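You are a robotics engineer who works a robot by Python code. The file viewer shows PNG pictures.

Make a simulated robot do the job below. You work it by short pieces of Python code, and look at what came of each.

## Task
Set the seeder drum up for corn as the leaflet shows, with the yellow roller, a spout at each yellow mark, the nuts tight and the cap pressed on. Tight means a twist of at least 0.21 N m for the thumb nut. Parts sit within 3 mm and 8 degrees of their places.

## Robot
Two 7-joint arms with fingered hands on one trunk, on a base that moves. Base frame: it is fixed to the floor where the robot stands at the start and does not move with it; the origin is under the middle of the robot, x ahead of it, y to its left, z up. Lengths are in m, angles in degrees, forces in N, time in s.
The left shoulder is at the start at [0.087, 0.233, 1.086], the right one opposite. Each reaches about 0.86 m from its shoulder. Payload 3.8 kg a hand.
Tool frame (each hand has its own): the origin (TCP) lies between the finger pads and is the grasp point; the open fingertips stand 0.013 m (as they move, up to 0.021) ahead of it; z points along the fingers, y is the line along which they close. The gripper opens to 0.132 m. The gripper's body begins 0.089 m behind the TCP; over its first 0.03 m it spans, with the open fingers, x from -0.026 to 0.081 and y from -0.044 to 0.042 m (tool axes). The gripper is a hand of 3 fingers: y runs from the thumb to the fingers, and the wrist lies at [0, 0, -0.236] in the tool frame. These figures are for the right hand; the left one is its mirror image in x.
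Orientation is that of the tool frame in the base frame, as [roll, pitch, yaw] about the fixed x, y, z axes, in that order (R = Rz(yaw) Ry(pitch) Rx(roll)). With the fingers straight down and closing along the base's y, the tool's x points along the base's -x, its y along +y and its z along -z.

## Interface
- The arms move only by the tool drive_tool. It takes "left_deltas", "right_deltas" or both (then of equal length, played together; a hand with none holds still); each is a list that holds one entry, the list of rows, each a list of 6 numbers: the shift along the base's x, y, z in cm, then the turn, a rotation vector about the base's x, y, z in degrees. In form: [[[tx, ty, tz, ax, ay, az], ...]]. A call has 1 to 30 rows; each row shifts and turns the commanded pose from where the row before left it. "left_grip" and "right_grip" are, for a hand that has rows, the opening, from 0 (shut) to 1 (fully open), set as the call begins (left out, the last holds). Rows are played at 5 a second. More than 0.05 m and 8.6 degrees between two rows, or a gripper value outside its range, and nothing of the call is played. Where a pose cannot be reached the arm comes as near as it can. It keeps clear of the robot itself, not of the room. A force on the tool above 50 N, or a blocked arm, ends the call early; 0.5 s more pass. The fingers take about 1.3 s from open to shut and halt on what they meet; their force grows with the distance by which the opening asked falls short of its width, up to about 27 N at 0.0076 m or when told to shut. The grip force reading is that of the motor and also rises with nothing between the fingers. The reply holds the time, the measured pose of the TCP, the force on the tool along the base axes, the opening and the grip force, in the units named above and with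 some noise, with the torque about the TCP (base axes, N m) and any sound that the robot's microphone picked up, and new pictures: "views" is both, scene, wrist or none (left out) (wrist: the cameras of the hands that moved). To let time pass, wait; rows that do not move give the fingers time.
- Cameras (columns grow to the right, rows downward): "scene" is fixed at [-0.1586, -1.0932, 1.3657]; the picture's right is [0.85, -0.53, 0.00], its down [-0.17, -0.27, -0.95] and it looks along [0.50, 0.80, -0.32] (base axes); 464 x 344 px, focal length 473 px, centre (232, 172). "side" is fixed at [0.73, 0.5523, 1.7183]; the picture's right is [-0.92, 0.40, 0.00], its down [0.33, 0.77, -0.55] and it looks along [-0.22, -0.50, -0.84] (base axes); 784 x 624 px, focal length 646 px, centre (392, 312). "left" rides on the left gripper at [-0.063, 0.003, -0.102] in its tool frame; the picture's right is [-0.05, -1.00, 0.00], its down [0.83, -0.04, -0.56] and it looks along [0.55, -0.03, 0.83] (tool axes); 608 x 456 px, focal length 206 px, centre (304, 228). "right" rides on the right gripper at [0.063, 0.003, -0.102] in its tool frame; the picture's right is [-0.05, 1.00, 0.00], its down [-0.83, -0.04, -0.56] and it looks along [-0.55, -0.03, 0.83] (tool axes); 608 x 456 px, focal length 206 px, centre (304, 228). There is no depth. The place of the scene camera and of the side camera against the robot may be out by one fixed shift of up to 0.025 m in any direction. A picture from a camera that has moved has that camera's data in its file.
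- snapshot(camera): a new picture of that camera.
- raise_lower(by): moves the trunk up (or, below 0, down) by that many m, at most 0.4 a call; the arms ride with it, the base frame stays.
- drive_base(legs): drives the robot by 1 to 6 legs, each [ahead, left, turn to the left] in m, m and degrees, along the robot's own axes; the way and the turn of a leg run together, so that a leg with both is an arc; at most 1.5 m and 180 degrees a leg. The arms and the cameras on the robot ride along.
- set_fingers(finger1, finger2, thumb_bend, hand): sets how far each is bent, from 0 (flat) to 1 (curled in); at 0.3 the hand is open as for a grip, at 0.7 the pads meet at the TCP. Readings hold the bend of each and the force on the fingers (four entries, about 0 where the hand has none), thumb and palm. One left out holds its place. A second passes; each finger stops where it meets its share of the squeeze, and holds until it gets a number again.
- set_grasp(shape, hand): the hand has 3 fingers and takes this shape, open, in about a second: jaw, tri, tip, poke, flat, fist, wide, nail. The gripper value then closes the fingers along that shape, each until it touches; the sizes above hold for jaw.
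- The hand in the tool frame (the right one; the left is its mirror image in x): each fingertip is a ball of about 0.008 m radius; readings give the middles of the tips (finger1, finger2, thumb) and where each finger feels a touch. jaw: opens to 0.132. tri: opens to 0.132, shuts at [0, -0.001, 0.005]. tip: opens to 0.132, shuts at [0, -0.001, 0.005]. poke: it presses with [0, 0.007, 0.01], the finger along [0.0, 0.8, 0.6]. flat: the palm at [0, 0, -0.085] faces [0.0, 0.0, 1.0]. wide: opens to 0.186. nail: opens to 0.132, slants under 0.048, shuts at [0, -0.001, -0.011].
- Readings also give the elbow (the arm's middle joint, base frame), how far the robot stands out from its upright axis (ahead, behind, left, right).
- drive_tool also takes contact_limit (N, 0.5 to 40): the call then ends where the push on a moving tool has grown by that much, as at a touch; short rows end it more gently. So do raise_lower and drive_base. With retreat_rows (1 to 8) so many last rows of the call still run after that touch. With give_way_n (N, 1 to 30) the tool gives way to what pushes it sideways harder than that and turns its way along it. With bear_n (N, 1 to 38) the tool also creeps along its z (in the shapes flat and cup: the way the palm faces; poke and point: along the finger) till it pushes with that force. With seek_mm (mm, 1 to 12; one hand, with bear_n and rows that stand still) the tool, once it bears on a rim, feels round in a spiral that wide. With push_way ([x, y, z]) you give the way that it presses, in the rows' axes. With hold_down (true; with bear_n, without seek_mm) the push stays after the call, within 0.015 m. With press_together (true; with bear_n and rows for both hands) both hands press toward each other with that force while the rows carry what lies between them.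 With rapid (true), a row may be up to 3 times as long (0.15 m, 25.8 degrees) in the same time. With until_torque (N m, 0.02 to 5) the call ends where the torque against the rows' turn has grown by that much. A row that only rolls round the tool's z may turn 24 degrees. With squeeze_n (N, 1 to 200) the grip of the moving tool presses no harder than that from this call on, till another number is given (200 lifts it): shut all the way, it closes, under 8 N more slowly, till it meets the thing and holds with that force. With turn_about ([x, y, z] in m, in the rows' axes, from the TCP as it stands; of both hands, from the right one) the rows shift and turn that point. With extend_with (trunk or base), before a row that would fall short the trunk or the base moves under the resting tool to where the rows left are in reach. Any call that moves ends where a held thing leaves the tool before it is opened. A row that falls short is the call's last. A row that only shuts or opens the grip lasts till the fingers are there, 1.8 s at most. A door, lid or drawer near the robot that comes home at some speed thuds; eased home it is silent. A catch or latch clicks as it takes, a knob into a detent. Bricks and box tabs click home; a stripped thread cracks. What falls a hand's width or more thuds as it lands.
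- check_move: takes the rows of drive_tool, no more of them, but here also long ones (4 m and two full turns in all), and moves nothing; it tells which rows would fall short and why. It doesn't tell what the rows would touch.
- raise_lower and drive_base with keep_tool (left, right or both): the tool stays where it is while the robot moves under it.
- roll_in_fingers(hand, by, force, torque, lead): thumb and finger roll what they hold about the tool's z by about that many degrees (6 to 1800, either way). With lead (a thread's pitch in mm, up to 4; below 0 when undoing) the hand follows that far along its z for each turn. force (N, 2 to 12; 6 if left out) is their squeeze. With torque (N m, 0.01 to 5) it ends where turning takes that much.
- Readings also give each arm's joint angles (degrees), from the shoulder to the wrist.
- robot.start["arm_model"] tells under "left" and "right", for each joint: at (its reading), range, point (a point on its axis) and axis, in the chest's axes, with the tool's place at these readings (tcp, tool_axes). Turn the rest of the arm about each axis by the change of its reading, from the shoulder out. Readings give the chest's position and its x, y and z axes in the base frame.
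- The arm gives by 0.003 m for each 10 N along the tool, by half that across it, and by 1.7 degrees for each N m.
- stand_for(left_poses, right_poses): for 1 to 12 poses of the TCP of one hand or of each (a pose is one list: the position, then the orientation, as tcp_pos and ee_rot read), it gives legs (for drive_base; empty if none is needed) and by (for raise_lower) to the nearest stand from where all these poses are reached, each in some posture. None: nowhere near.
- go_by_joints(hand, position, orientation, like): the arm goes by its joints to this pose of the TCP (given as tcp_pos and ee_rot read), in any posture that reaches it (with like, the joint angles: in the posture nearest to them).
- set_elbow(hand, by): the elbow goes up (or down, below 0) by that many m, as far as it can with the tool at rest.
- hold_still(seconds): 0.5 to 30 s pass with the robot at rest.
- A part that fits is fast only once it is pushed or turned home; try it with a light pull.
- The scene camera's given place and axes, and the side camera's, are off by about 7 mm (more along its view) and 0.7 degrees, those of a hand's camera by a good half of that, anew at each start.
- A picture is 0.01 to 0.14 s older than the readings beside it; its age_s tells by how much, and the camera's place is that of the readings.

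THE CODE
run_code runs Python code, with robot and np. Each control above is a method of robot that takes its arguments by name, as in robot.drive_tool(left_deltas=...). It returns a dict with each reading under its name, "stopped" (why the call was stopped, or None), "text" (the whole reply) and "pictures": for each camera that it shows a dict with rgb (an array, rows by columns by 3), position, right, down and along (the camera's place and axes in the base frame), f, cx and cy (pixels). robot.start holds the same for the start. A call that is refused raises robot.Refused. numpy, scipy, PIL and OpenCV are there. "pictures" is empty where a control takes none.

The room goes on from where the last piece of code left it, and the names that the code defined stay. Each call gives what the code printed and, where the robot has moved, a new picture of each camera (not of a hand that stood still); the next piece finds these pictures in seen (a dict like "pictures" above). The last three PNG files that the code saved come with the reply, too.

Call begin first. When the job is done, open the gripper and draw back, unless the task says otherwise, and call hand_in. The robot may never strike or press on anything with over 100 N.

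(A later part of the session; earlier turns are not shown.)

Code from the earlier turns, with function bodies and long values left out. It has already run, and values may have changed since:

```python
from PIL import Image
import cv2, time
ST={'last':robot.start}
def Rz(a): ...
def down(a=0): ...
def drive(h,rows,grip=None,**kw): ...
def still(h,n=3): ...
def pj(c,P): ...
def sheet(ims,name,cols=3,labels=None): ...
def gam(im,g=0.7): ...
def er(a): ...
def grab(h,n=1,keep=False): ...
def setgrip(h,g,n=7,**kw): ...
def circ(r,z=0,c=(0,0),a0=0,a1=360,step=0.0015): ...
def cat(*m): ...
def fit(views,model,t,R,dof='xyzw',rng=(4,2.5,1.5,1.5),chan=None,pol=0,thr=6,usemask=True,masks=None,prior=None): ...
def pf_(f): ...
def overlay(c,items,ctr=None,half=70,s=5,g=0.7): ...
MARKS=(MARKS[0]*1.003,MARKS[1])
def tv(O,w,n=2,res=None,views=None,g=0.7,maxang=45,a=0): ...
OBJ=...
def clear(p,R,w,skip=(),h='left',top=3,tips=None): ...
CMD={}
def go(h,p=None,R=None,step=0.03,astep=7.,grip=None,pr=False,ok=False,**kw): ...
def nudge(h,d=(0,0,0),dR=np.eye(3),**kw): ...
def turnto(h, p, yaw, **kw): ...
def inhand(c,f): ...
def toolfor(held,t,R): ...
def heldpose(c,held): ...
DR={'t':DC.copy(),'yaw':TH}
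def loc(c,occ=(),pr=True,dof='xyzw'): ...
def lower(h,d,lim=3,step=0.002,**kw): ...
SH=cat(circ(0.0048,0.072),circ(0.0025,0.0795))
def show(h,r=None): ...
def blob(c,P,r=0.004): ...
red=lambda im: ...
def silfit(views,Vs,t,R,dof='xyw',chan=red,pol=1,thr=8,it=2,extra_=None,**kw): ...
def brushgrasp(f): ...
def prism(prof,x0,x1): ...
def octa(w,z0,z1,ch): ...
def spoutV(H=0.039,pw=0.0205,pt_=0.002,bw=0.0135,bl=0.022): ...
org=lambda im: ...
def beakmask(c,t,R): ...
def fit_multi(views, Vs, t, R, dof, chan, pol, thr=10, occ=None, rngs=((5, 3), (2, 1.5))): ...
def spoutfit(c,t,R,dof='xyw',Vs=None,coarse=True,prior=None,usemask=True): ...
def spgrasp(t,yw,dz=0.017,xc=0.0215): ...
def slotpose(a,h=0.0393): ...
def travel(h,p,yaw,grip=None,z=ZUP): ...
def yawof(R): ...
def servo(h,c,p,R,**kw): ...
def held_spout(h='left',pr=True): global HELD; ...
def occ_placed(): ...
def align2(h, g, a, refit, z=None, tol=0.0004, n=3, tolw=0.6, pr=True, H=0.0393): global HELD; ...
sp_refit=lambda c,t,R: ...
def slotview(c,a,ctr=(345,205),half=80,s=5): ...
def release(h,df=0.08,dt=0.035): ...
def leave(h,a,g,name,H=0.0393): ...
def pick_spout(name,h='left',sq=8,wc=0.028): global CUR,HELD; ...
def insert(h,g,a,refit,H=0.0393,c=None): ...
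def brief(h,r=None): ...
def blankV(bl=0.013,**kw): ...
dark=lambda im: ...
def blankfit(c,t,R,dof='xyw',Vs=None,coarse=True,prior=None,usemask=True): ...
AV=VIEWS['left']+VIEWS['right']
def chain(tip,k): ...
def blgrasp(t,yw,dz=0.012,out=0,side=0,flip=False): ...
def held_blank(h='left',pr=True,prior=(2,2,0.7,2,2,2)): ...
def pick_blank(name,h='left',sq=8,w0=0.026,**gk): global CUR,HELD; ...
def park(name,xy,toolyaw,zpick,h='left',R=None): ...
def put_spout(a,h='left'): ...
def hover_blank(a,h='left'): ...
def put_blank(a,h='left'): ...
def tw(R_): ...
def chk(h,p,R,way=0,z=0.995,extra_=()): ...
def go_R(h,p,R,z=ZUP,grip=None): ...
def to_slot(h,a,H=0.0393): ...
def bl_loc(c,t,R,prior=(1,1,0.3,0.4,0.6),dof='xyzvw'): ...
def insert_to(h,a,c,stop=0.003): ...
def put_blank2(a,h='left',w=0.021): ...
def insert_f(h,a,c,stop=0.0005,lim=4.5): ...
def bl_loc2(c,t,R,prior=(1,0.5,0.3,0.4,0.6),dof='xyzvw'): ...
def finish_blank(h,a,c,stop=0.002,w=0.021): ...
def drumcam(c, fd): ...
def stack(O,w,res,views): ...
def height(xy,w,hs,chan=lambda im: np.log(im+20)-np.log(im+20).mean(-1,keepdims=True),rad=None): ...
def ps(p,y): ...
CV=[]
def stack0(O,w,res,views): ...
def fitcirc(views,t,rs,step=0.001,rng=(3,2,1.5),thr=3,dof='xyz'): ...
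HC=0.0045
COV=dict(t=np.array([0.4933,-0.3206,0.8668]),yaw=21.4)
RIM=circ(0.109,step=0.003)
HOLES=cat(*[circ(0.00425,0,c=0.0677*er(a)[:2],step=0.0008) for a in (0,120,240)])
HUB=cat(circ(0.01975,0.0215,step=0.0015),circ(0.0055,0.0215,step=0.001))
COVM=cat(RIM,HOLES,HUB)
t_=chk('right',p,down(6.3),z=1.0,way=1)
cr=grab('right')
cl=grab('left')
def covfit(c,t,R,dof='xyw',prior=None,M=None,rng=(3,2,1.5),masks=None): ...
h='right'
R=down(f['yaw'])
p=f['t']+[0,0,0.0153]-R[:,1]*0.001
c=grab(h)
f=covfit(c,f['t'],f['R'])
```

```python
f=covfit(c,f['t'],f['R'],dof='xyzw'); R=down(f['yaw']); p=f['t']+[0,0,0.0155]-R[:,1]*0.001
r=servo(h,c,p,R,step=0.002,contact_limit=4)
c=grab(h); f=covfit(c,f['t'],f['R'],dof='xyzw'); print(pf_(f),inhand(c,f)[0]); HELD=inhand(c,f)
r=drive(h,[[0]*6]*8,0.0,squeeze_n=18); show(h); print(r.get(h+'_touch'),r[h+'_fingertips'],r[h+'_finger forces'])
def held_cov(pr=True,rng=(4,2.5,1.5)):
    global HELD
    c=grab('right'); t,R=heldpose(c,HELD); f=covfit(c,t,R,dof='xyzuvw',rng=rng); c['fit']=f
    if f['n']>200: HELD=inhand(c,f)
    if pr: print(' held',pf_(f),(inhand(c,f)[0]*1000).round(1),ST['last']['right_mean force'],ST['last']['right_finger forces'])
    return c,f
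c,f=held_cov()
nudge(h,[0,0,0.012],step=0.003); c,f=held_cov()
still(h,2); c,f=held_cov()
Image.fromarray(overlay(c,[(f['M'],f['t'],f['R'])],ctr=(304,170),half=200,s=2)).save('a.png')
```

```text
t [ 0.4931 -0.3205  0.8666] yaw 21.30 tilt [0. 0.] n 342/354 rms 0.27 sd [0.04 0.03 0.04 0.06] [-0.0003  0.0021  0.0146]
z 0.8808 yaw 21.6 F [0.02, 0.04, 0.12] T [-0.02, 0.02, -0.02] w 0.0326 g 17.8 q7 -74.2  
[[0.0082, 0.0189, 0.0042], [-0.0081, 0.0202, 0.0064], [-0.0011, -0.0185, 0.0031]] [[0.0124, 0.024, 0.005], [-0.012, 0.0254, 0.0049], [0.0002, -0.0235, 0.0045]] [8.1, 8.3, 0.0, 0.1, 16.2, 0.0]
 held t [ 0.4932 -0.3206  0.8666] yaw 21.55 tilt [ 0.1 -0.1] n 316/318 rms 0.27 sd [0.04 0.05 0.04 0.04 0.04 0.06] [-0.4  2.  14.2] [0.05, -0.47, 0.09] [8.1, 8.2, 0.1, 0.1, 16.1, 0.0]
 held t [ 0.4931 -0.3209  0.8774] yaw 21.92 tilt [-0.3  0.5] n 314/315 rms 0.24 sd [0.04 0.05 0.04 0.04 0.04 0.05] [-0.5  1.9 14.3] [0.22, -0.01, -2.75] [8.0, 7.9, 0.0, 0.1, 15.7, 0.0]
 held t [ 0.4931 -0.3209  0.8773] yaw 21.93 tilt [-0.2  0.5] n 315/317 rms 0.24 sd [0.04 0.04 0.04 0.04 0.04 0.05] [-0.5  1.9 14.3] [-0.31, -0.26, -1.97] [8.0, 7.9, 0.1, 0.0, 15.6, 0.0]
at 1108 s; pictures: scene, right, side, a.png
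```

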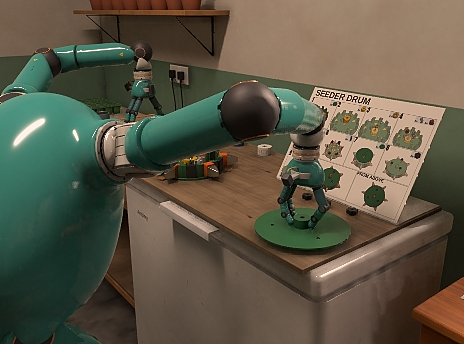

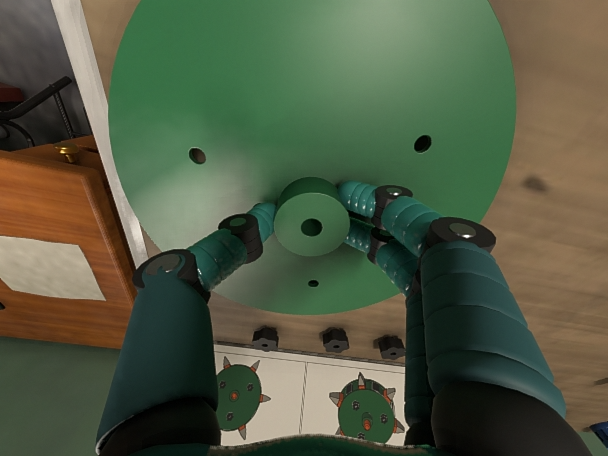

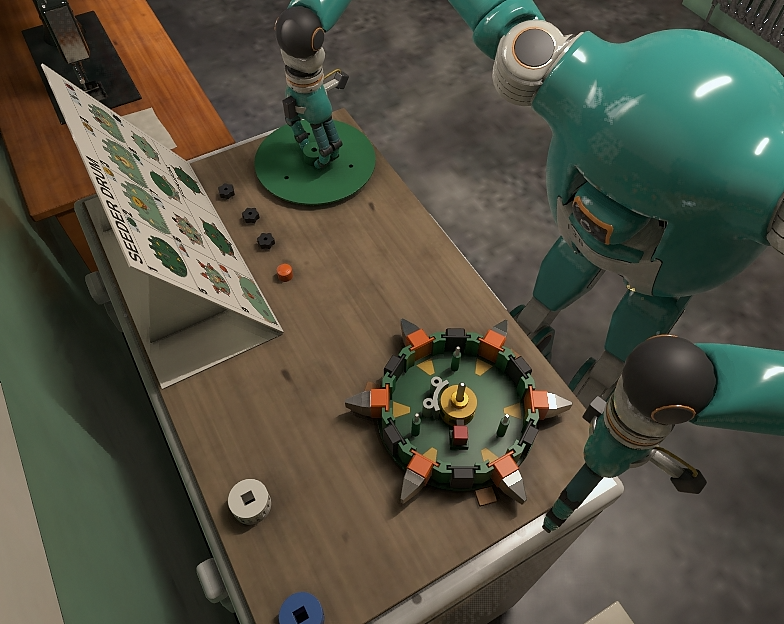

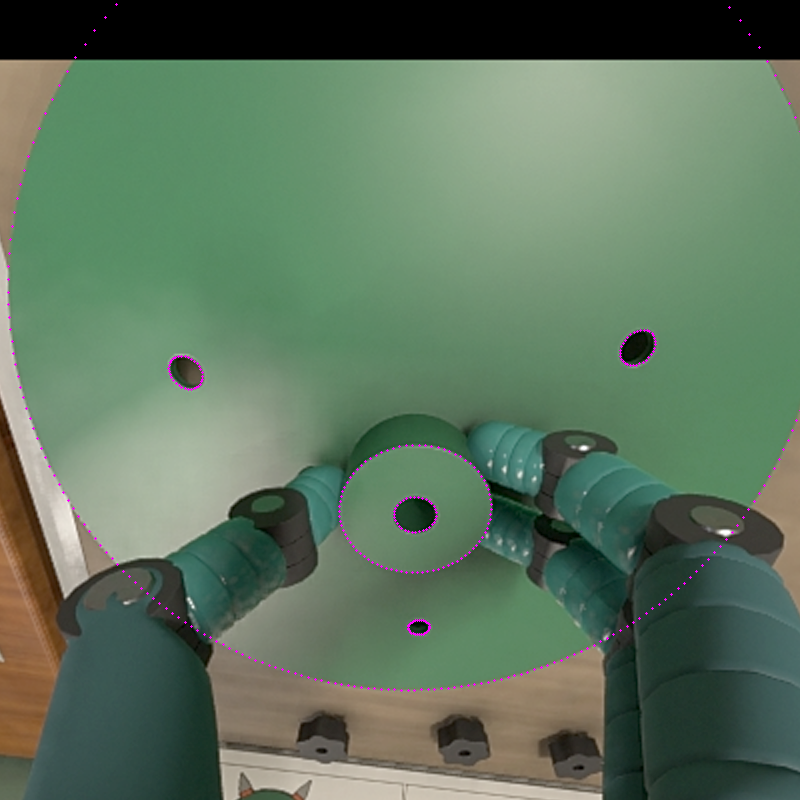

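```python
cl0=grab('left')
go(h,np.r_[CMD[h][0][:2],0.995],step=0.015)
T=DR['t']+[-0.0002,-0.0002,0.0795+HC+0.008]; pt,Rt=toolfor(HELD,T,Rz(DR['yaw']))
go(h,np.r_[pt[:2],0.995],Rt,step=0.02); c,f=held_cov()
pt,Rt=toolfor(HELD,T,Rz(DR['yaw'])); servo(h,c,pt,Rt,step=0.005); c,f=held_cov()
print('right: cover-drum',((f['t']-DR['t'])*1000).round(1))
cl=grab('left'); print((cl['C']-cl0['C'])*1000)
Image.fromarray(overlay(cl,[(COVM,f['t'],f['R']),(MARKS,DR['t'],Rz(DR['yaw']))],ctr=(304,300),half=120,s=4)).save('a.png')
```

```text
held t [0.477  0.2258 0.9812] yaw 7.71 tilt [0.4 0. ] n 302/309 rms 0.26 sd [0.04 0.05 0.04 0.04 0.04 0.06] [-0.7  1.8 14.5] [-0.15, -0.2, -2.28] [8.8, 8.7, 0.1, 0.0, 15.4, 0.1]
 held t [0.4784 0.2256 0.9608] yaw 6.12 tilt [0.1 0.3] n 312/313 rms 0.25 sd [0.04 0.05 0.04 0.04 0.04 0.06] [-0.7  1.8 14.5] [0.16, 0.3, -2.68] [8.8, 8.6, 0.1, 0.0, 15.5, 0.1]
right: cover-drum [ 0.8 -0.5 90.8]
[ 0.0009  0.1048 -0.1025]
at 1119 s; pictures: scene, right, side, a.png
```

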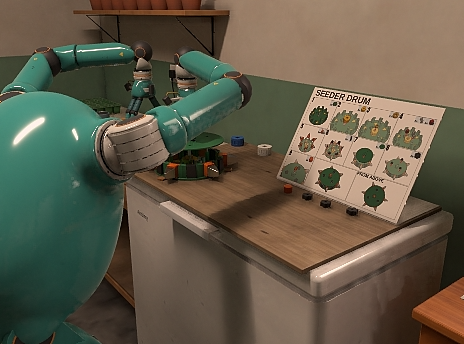

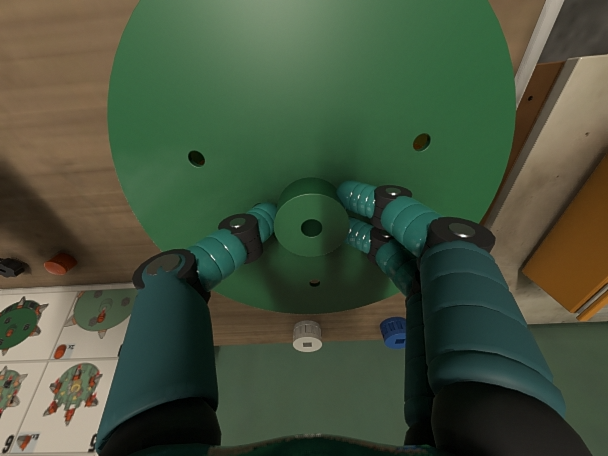

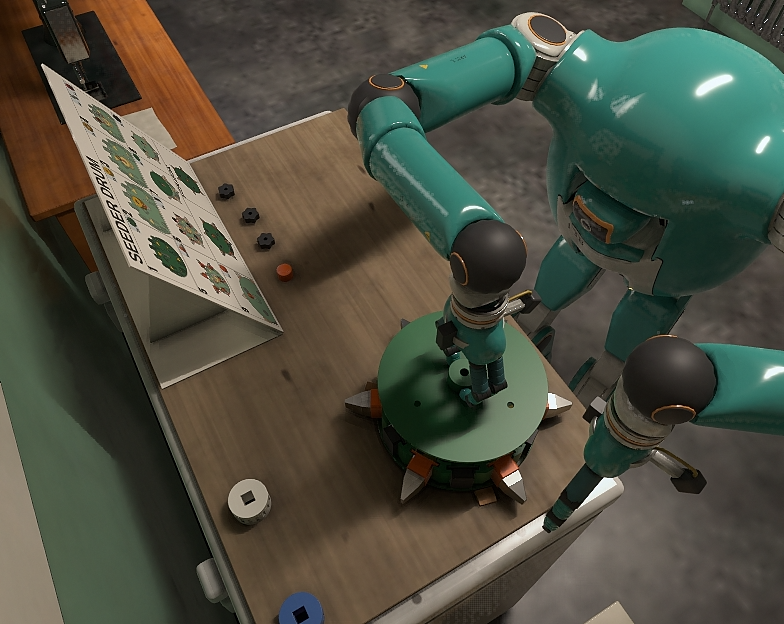

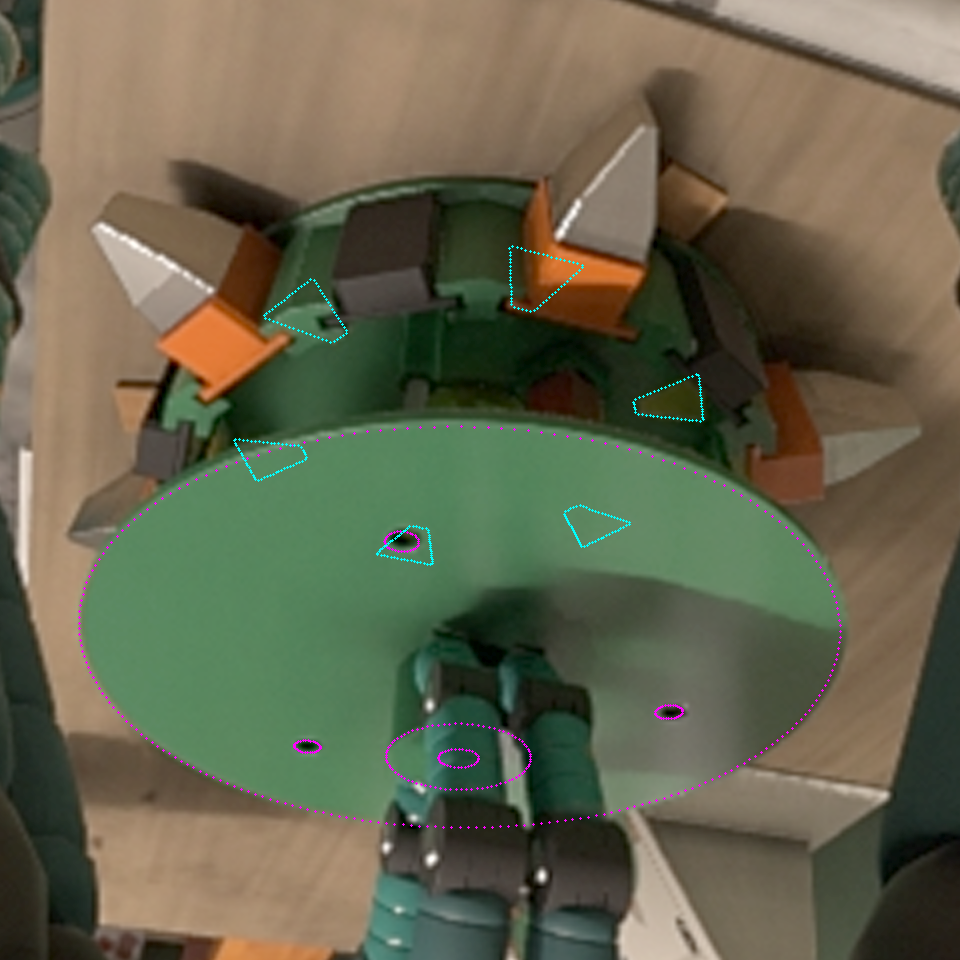

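```python
fl0=loc(cl0,occ_placed()); print(SH[0].min(0),SH[0].max(0))
def leftcov(f):
    cl=grab('left'); cl['C']=cl0['C']; cl['RC']=cl0['RC']
    m=np.zeros(cl['rgb'].shape[:2],np.uint8); u,v=pj(cl,f['t']); m[int(v)-12:,int(u)-28:int(u)+42]=1
    g=covfit(cl,f['t'],f['R'],dof='xyzuvw',M=cat(RIM,HOLES),masks=[m],prior=[2,2,2,0.3,0.3,2]); g['c']=cl
    print(' left: cover-drum',((g['t']-fl0['t'])*1000).round(1),'yaw',round(g['yaw']-fl0['yaw'],2),g['n'],g['sd']); return g
g=leftcov(f)
for i in range(2):
    e=(DR['t']+[-0.0002,-0.0002,0])-f['t']; e[2]=0
    if np.linalg.norm(e)<0.0004: break
    nudge(h,e*0.8); c,f=held_cov(); g=leftcov(f)
r=lower(h,0.014,3,0.001); c,f=held_cov(); g=leftcov(f); print('bottom h',(f['t'][2]-HC-DR['t'][2])*1000)
```

```text
drum d [ 0.9  0.4 -0.2] yaw 6.15 n 143 / 143 sd [0.29 0.63 0.51 0.14]
[-0.0048 -0.0048  0.072 ] [0.0048 0.0048 0.0795]
 left: cover-drum [-0.4  1.5 91.7] yaw 0.02 283 [0.11 0.18 0.11 0.06 0.06 0.19]
 held t [0.4784 0.2256 0.9608] yaw 6.13 tilt [0.1 0.3] n 310/313 rms 0.24 sd [0.04 0.05 0.04 0.04 0.04 0.06] [-0.7  1.8 14.5] [0.31, 0.31, -2.39] [8.8, 8.5, 0.0, 0.0, 15.4, 0.0]
 left: cover-drum [-0.4  1.4 91.7] yaw 0.02 276 [0.11 0.18 0.11 0.06 0.06 0.19]
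 held t [0.4773 0.2265 0.9608] yaw 6.11 tilt [0.1 0.3] n 310/314 rms 0.24 sd [0.04 0.05 0.04 0.04 0.04 0.06] [-0.7  1.8 14.5] [0.0, -0.01, -2.35] [8.8, 8.6, 0.0, 0.0, 15.5, 0.0]
 left: cover-drum [-2.   2.6 90.9] yaw 0.08 283 [0.11 0.18 0.11 0.06 0.06 0.18]
 held t [0.4765 0.2263 0.9474] yaw 6.12 tilt [-0.2  0.3] n 313/316 rms 0.24 sd [0.04 0.05 0.04 0.04 0.04 0.06] [-0.8  1.8 14.5] [0.65, 0.25, -2.69] [8.8, 9.0, 0.0, 0.1, 15.3, 0.0]
 left: cover-drum [-1.7  2.  78.2] yaw 0.25 268 [0.12 0.2  0.13 0.07 0.06 0.19]
bottom h 72.85688928277212
at 1127 s; pictures: scene, right, side
```

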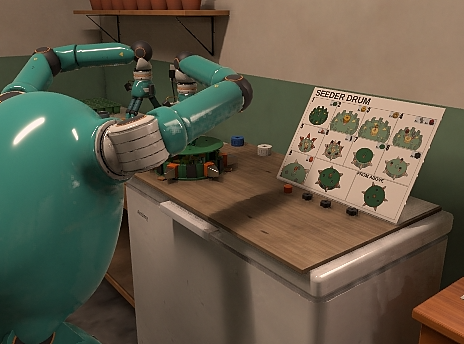

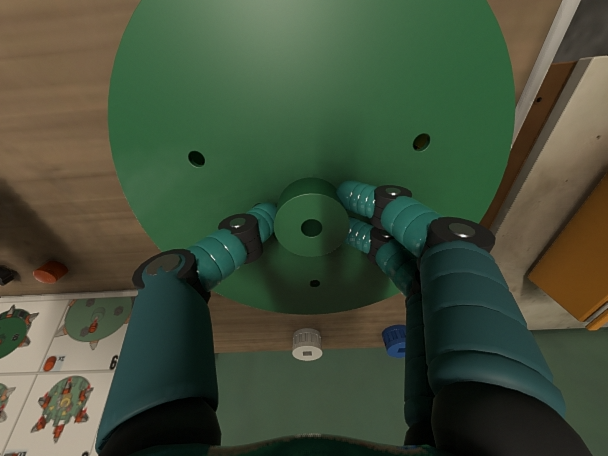

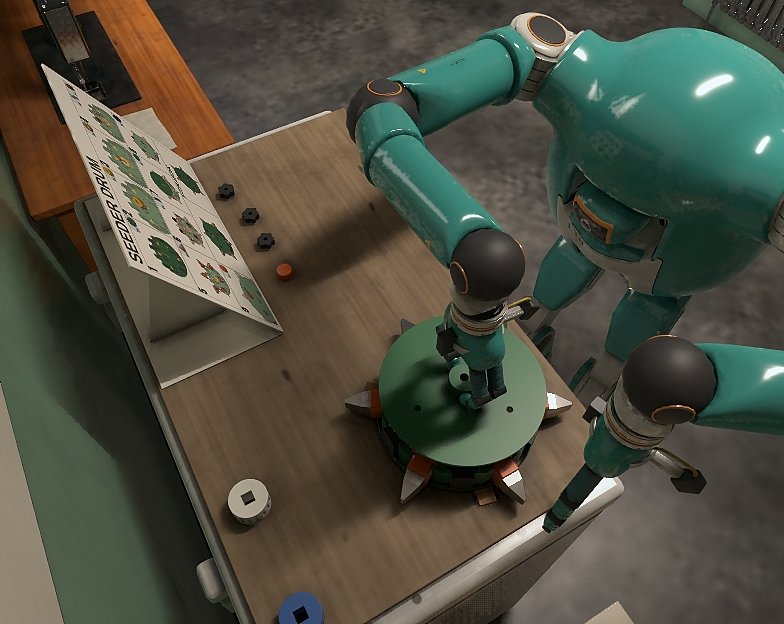

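```python
nudge(h,[0.0007,-0.0003,0]); r=lower(h,0.013,3.5,0.001); c,f=held_cov(); g=leftcov(f); print('bottom h',(f['t'][2]-HC-DR['t'][2])*1000)
STUDT=cat(*[circ(0.003,0.0575,c=0.068*er(a)[:2],step=0.0006) for a in (0,120,240)])
def holeviews(c,f): return [overlay(c,[(HOLES,f['t'],f['R']),(STUDT,DR['t'],Rz(DR['yaw']))],ctr=pj(c,f['t']+f['R']@(0.0677*er(a))),half=16,s=12,g=0.5) for a in (0,120,240)]+[overlay(c,[(HUB,f['t'],f['R'])],ctr=pj(c,f['t']+[0,0,0.02]),half=24,s=8,g=0.5)]
sheet(holeviews(c,f),'a.png',4)
```

```text
held t [0.4771 0.2262 0.9353] yaw 6.22 tilt [0.1 0.4] n 311/316 rms 0.25 sd [0.04 0.05 0.04 0.04 0.04 0.06] [-0.7  1.7 14.5] [-0.27, -0.29, -2.53] [9.2, 8.8, 0.1, 0.0, 15.4, 0.1]
 left: cover-drum [-1.7  2.5 65.9] yaw 0.22 270 [0.13 0.22 0.15 0.08 0.07 0.18]
bottom h 60.822266088045865
at 1131 s; pictures: scene, right, side, a.png
```

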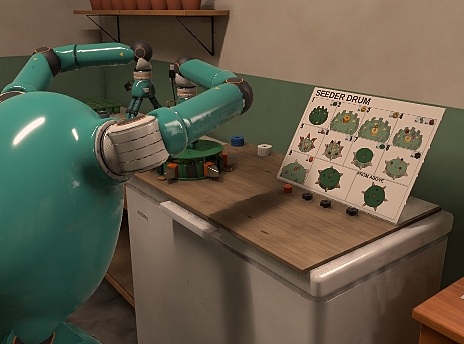

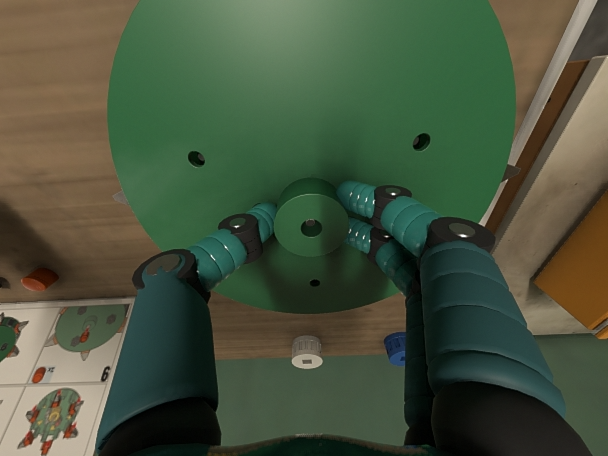

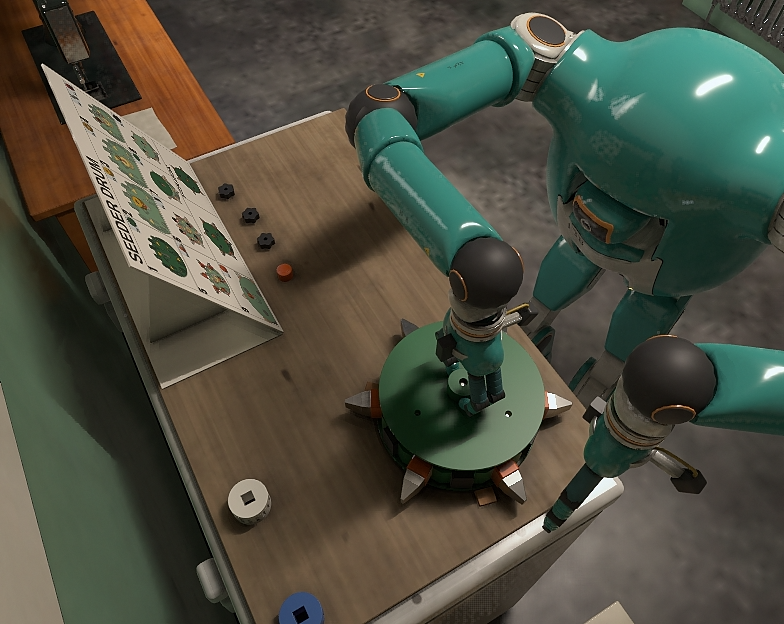

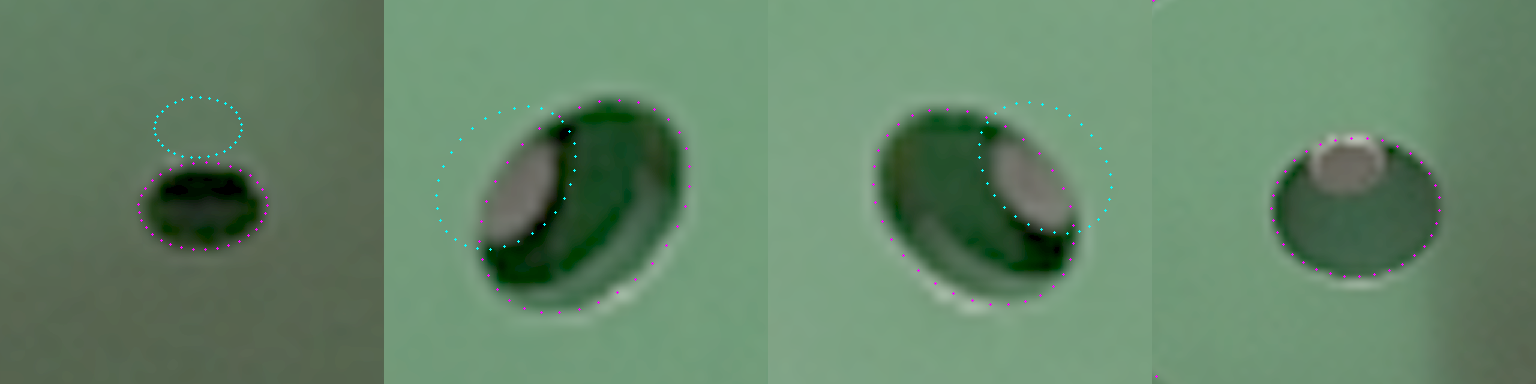

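```python
r=lower(h,0.011,3.5,0.001); c,f=held_cov(); print('bottom h',(f['t'][2]-HC-DR['t'][2])*1000)
if not r['stopped']:
    r=lower(h,0.014,4,0.001); c,f=held_cov(); g=leftcov(f); print('bottom h',(f['t'][2]-HC-DR['t'][2])*1000)
sheet(holeviews(c,f),'a.png',4)
```

```text
[right] [0.4762, 0.225, 0.9462] z 0.9462 yaw 4.8 F [0.9, 0.2, -2.0] T [0.0, 0.03, 0.02] w 0.032 g 17.6 q7 -0.9 stopped in row 6 (right hand): the force on the tool changed by as much as was asked; the commanded pose now l 
 held t [0.4763 0.2258 0.9326] yaw 6.58 tilt [ 0.4 -0.3] n 307/313 rms 0.26 sd [0.04 0.05 0.04 0.04 0.04 0.06] [-0.8  1.6 14.6] [0.91, 0.91, -2.84] [10.1, 9.8, 0.0, 0.1, 15.2, 0.0]
bottom h 58.06194463510161
at 1133 s; pictures: scene, side, a.png
```

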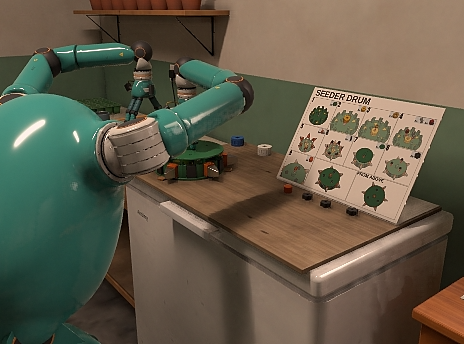

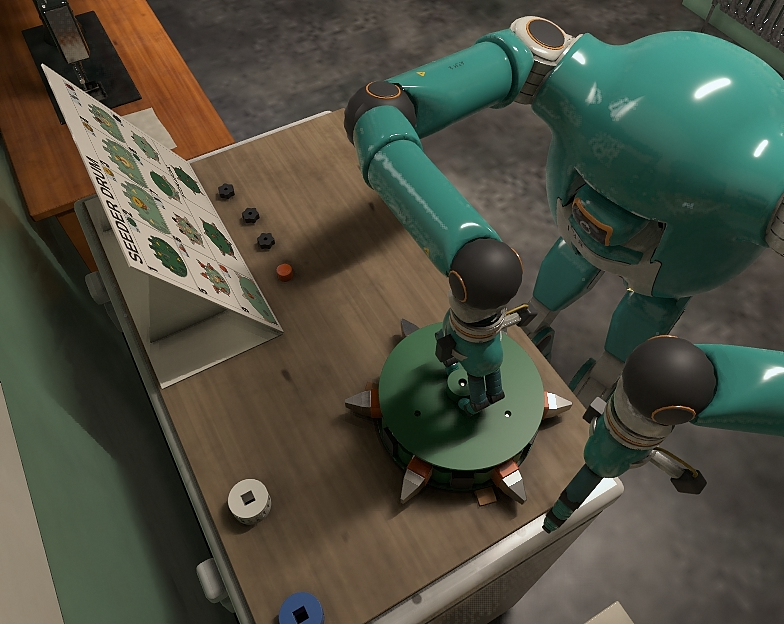

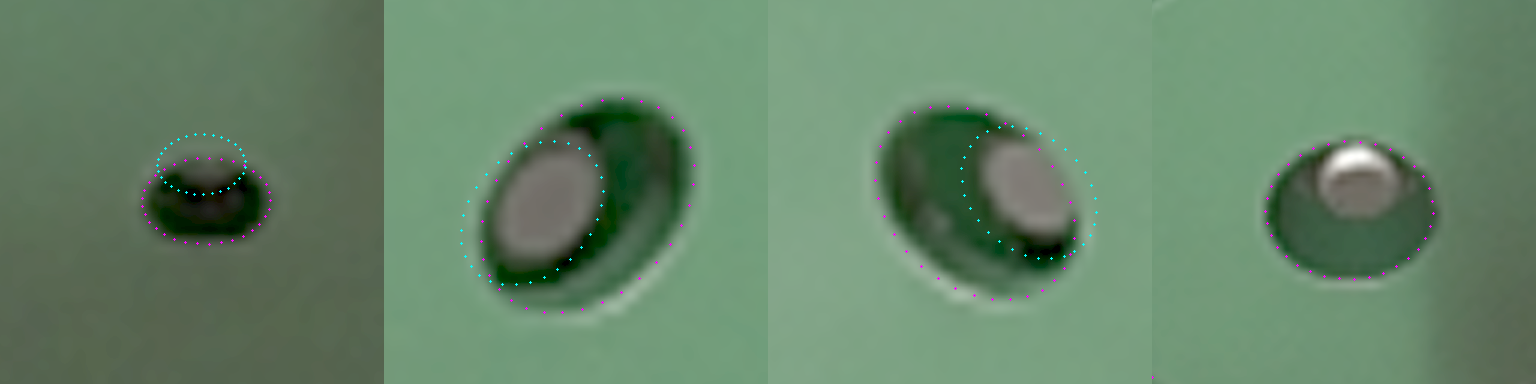

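```python
nudge(h,[0.0009,0.0004,0]); c,f=held_cov()
for i in range(4):
    hb=f['t'][2]-HC-DR['t'][2]
    r=lower(h,min(0.008,hb-0.0395+0.003),5,0.001); c,f=held_cov(); hb=f['t'][2]-HC-DR['t'][2]; print('bottom h %.1f'%(hb*1000))
    F=np.array(ST['last'][h+'_mean force'])
    if r['stopped'] or F[2]>0: break
    if np.linalg.norm(F[:2])>1: nudge(h,np.r_[F[:2],0]*0.0004)
g=leftcov(f)
sheet(holeviews(c,f),'a.png',4)
```

```text
held t [0.4776 0.2257 0.932 ] yaw 6.52 tilt [ 0.9 -0. ] n 307/313 rms 0.26 sd [0.04 0.05 0.04 0.04 0.04 0.06] [-0.7  1.6 14.5] [-0.72, 1.7, -2.85] [10.7, 9.3, 0.1, 0.1, 15.2, 0.0]
 held t [0.4777 0.2257 0.9234] yaw 6.60 tilt [ 0.2 -0. ] n 269/296 rms 0.26 sd [0.04 0.06 0.04 0.05 0.04 0.07] [-0.8  1.6 14.5] [-2.45, 0.9, -1.55] [10.1, 9.3, 0.0, 0.0, 15.3, 0.0]
bottom h 48.9
 held t [0.4776 0.2256 0.9156] yaw 6.76 tilt [ 0.9 -0.2] n 260/280 rms 0.27 sd [0.04 0.06 0.04 0.05 0.04 0.08] [-0.8  1.5 14.6] [0.37, 0.25, -2.64] [9.5, 9.4, 0.0, 0.1, 15.7, 0.0]
bottom h 41.1
 [right] [0.4743, 0.2251, 0.9294] z 0.9294 yaw 4.9 F [-2.3, -0.8, 1.6] T [0.03, 0.05, 0.03] w 0.0266 g 17.7 q7 -0.3 stopped in row 5 (right hand): the force on the tool changed by as much as was asked; the commanded pose now l 
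 held t [0.4785 0.227  0.9145] yaw 5.38 tilt [ 0.1 -0.1] n 256/275 rms 0.27 sd [0.04 0.06 0.04 0.05 0.04 0.08] [-3.9  1.8 15.6] [-2.08, -0.91, 0.33] [7.0, 8.9, 0.1, 0.0, 15.3, 0.0]
bottom h 40.0
 left: cover-drum [ 0.   3.  45.1] yaw -0.4 208 [0.17 0.25 0.2  0.1  0.1  0.23]
at 1142 s; pictures: scene, right, side, a.png
```

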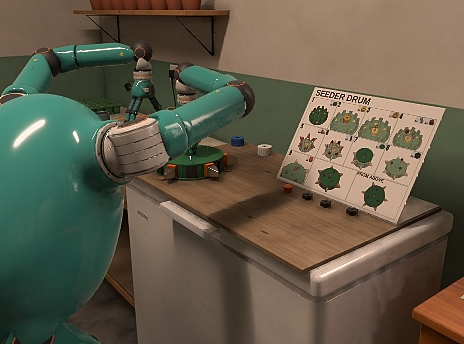

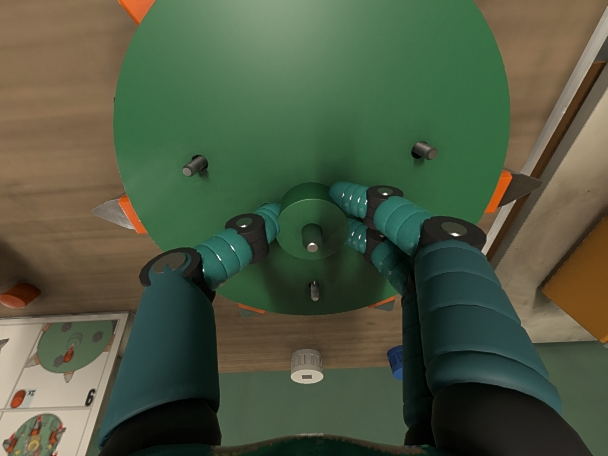

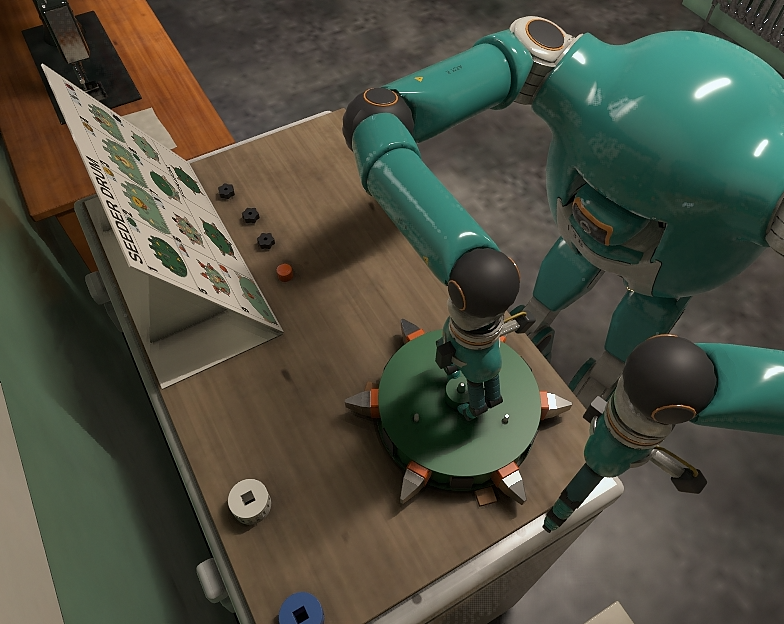

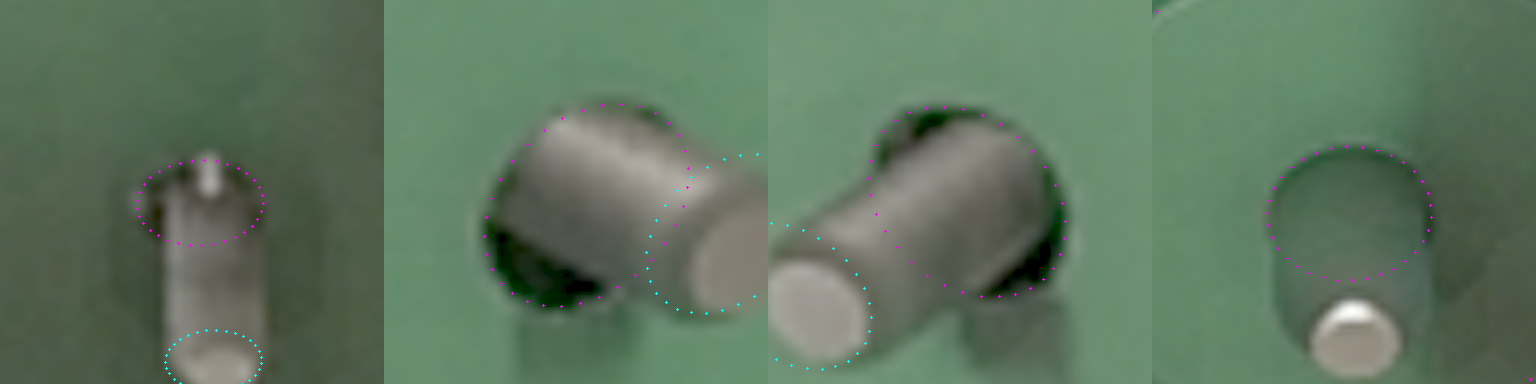

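```python
setgrip(h,0.065/0.132,5); show(h)
r=nudge(h,[0,0,0.03],step=0.006,contact_limit=4); nudge(h,[0,0,0.03],step=0.015,grip=1.0)
c=grab(h); f=covfit(c,f['t'],f['R'],dof='xyzuvw'); print(pf_(f),((f['t']-DR['t'])*1000).round(1)); cr1=c; fc1=f
OBJ['cover']=('cover',f['t'].copy(),f['yaw'])
Image.fromarray(overlay(c,[(COVM,f['t'],f['R']),(STUDT,DR['t'],Rz(DR['yaw']))],ctr=(304,170),half=170,s=3)).save('a.png')
ims=[]
for k in ('k0','k1','k2'):
    ims+=tv(OBJ[k][1],0.022,n=2,views=CV+AV,g=0.5,maxang=60)
sheet(ims,'b.png',4)
```

```text
z 0.9298 yaw 4.8 F [-0.84, -0.06, 0.3] T [0.01, 0.02, 0.01] w 0.0645 g 0.1 q7 -0.3  
t [0.4778 0.227  0.915 ] yaw 5.43 tilt [ 0.  -0.1] n 329/370 rms 0.20 sd [0.05 0.05 0.07 0.06 0.06 0.11] [ 0.2  0.9 45. ]
at 1148 s; pictures: scene, right, side, a.png, b.png
```

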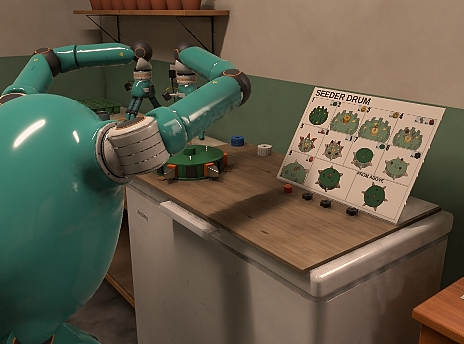

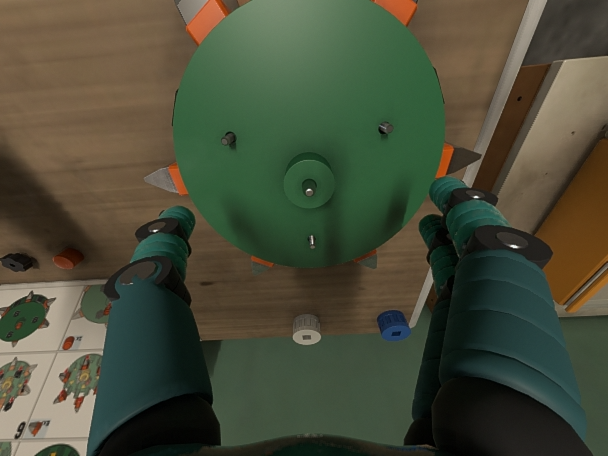

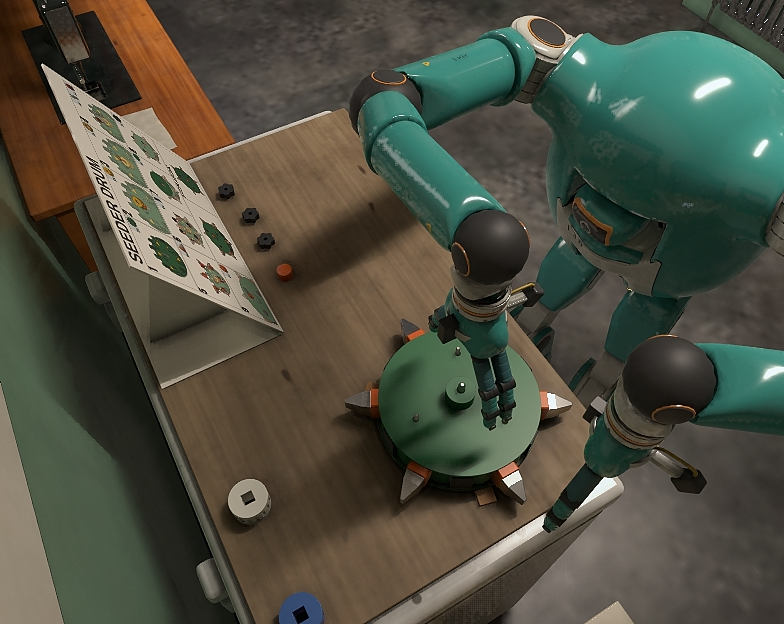

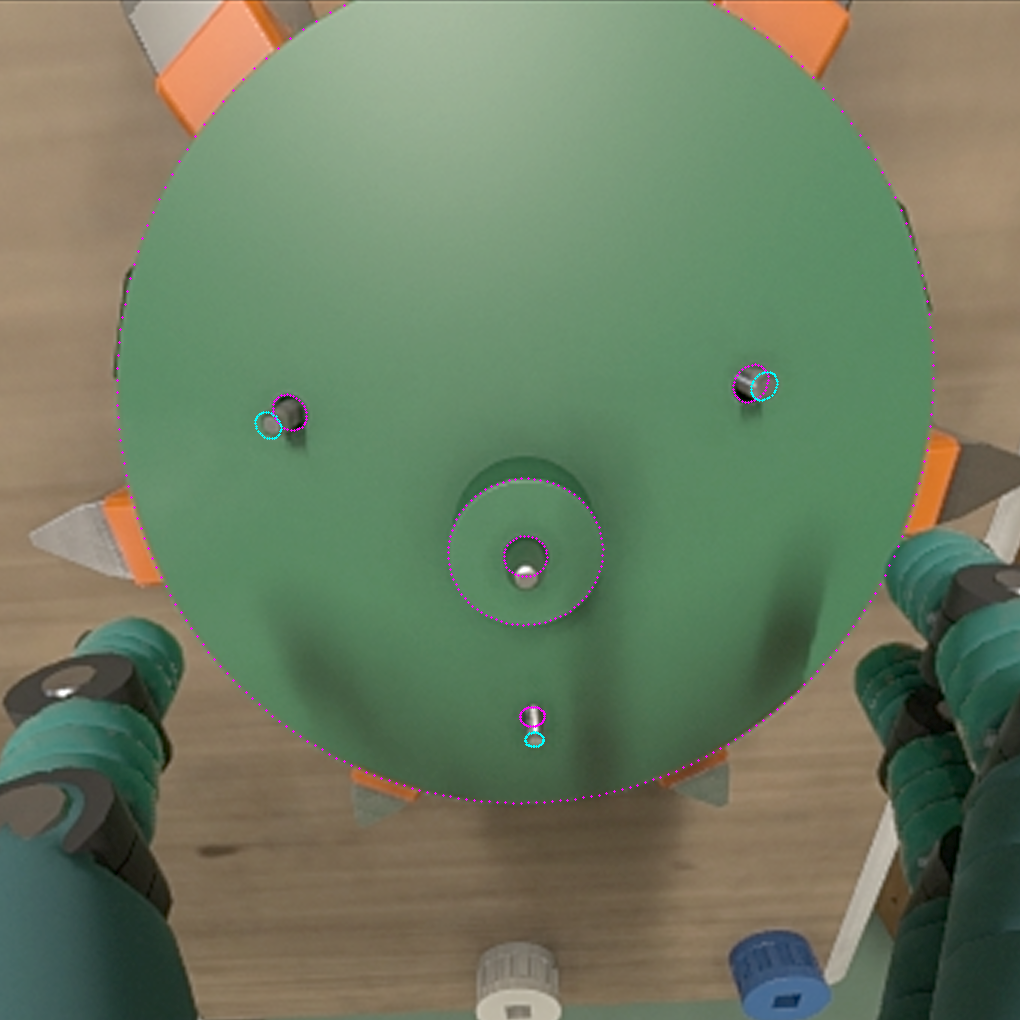

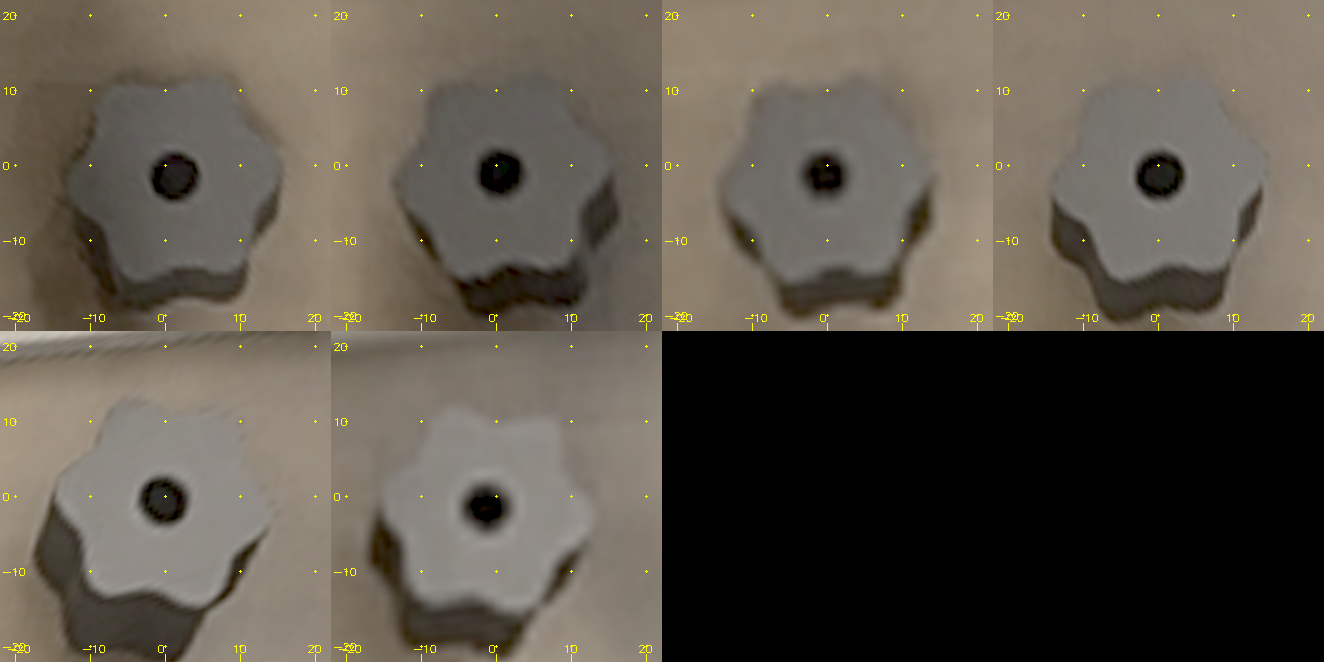

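```python
h='right'; KV=[]
k0=OBJ['k0'][1]
for yw,off,z in ((0,[0,0],0.93),(-40,[0.0,-0.02],0.93),(40,[0.0,-0.04],0.93),(0,[0.03,-0.06],0.93)):
    p=np.r_[k0[:2]+off,z]; cl_=clear(p,down(yw),0.05,h=h); print(cl_); assert cl_[0][0]>8
    if not KV: travel(h,p,yw,grip=0.05/0.132)
    turnto(h,p,yw); KV.append(grab(h))
print(KV[-1]['q'])
sheet([gam(cv2.resize(c['rgb'][90:330,184:424],None,fx=3,fy=3,interpolation=cv2.INTER_CUBIC),0.6) for c in KV],'a.png',2)
for k in ('k0','k1','k2'):
    sc,r_,f=fitcirc(KV,OBJ[k][1]+[-0.001,0,0],np.arange(0.00275,0.0036,0.000125),step=0.0006); print(k,r_,round(sc,2),pf_(f))
```

```text
[(44.8, 'cap', 'f1.0'), (46.4, 'k0', 'f1.0'), (46.5, 'k1', 'f2.0')]
[(32.6, 'leaf', 'f0.0'), (42.6, 'k0', 'f1.0'), (47.6, 'k1', 'f2.0')]
[(42.5, 'k0', 'f0.0'), (43.5, 'k1', 'f2.0'), (50.3, 'leaf', 'f2.0')]
[(29.4, 'leaf', 'f0.0'), (45.6, 'k0', 'f1.0'), (47.9, 'k1', 'f2.0')]
[105.0, 92.4, -71.0, 80.7, 100.9, -94.3, -53.8]
k0 0.0032500000000000003 0.45 t [ 0.6328 -0.1747  0.8791] yaw 0.00 tilt [0. 0.] n 92/117 rms 0.34 sd [0.11 0.1  0.34]
k1 0.003125 0.54 t [ 0.6393 -0.2384  0.881 ] yaw 0.00 tilt [0. 0.] n 98/102 rms 0.29 sd [0.11 0.09 0.3 ]
k2 0.003 0.47 t [ 0.6612 -0.3078  0.8825] yaw 0.00 tilt [0. 0.] n 79/104 rms 0.26 sd [0.22 0.26 0.38]
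at 1161 s; pictures: scene, right, side, a.png
```

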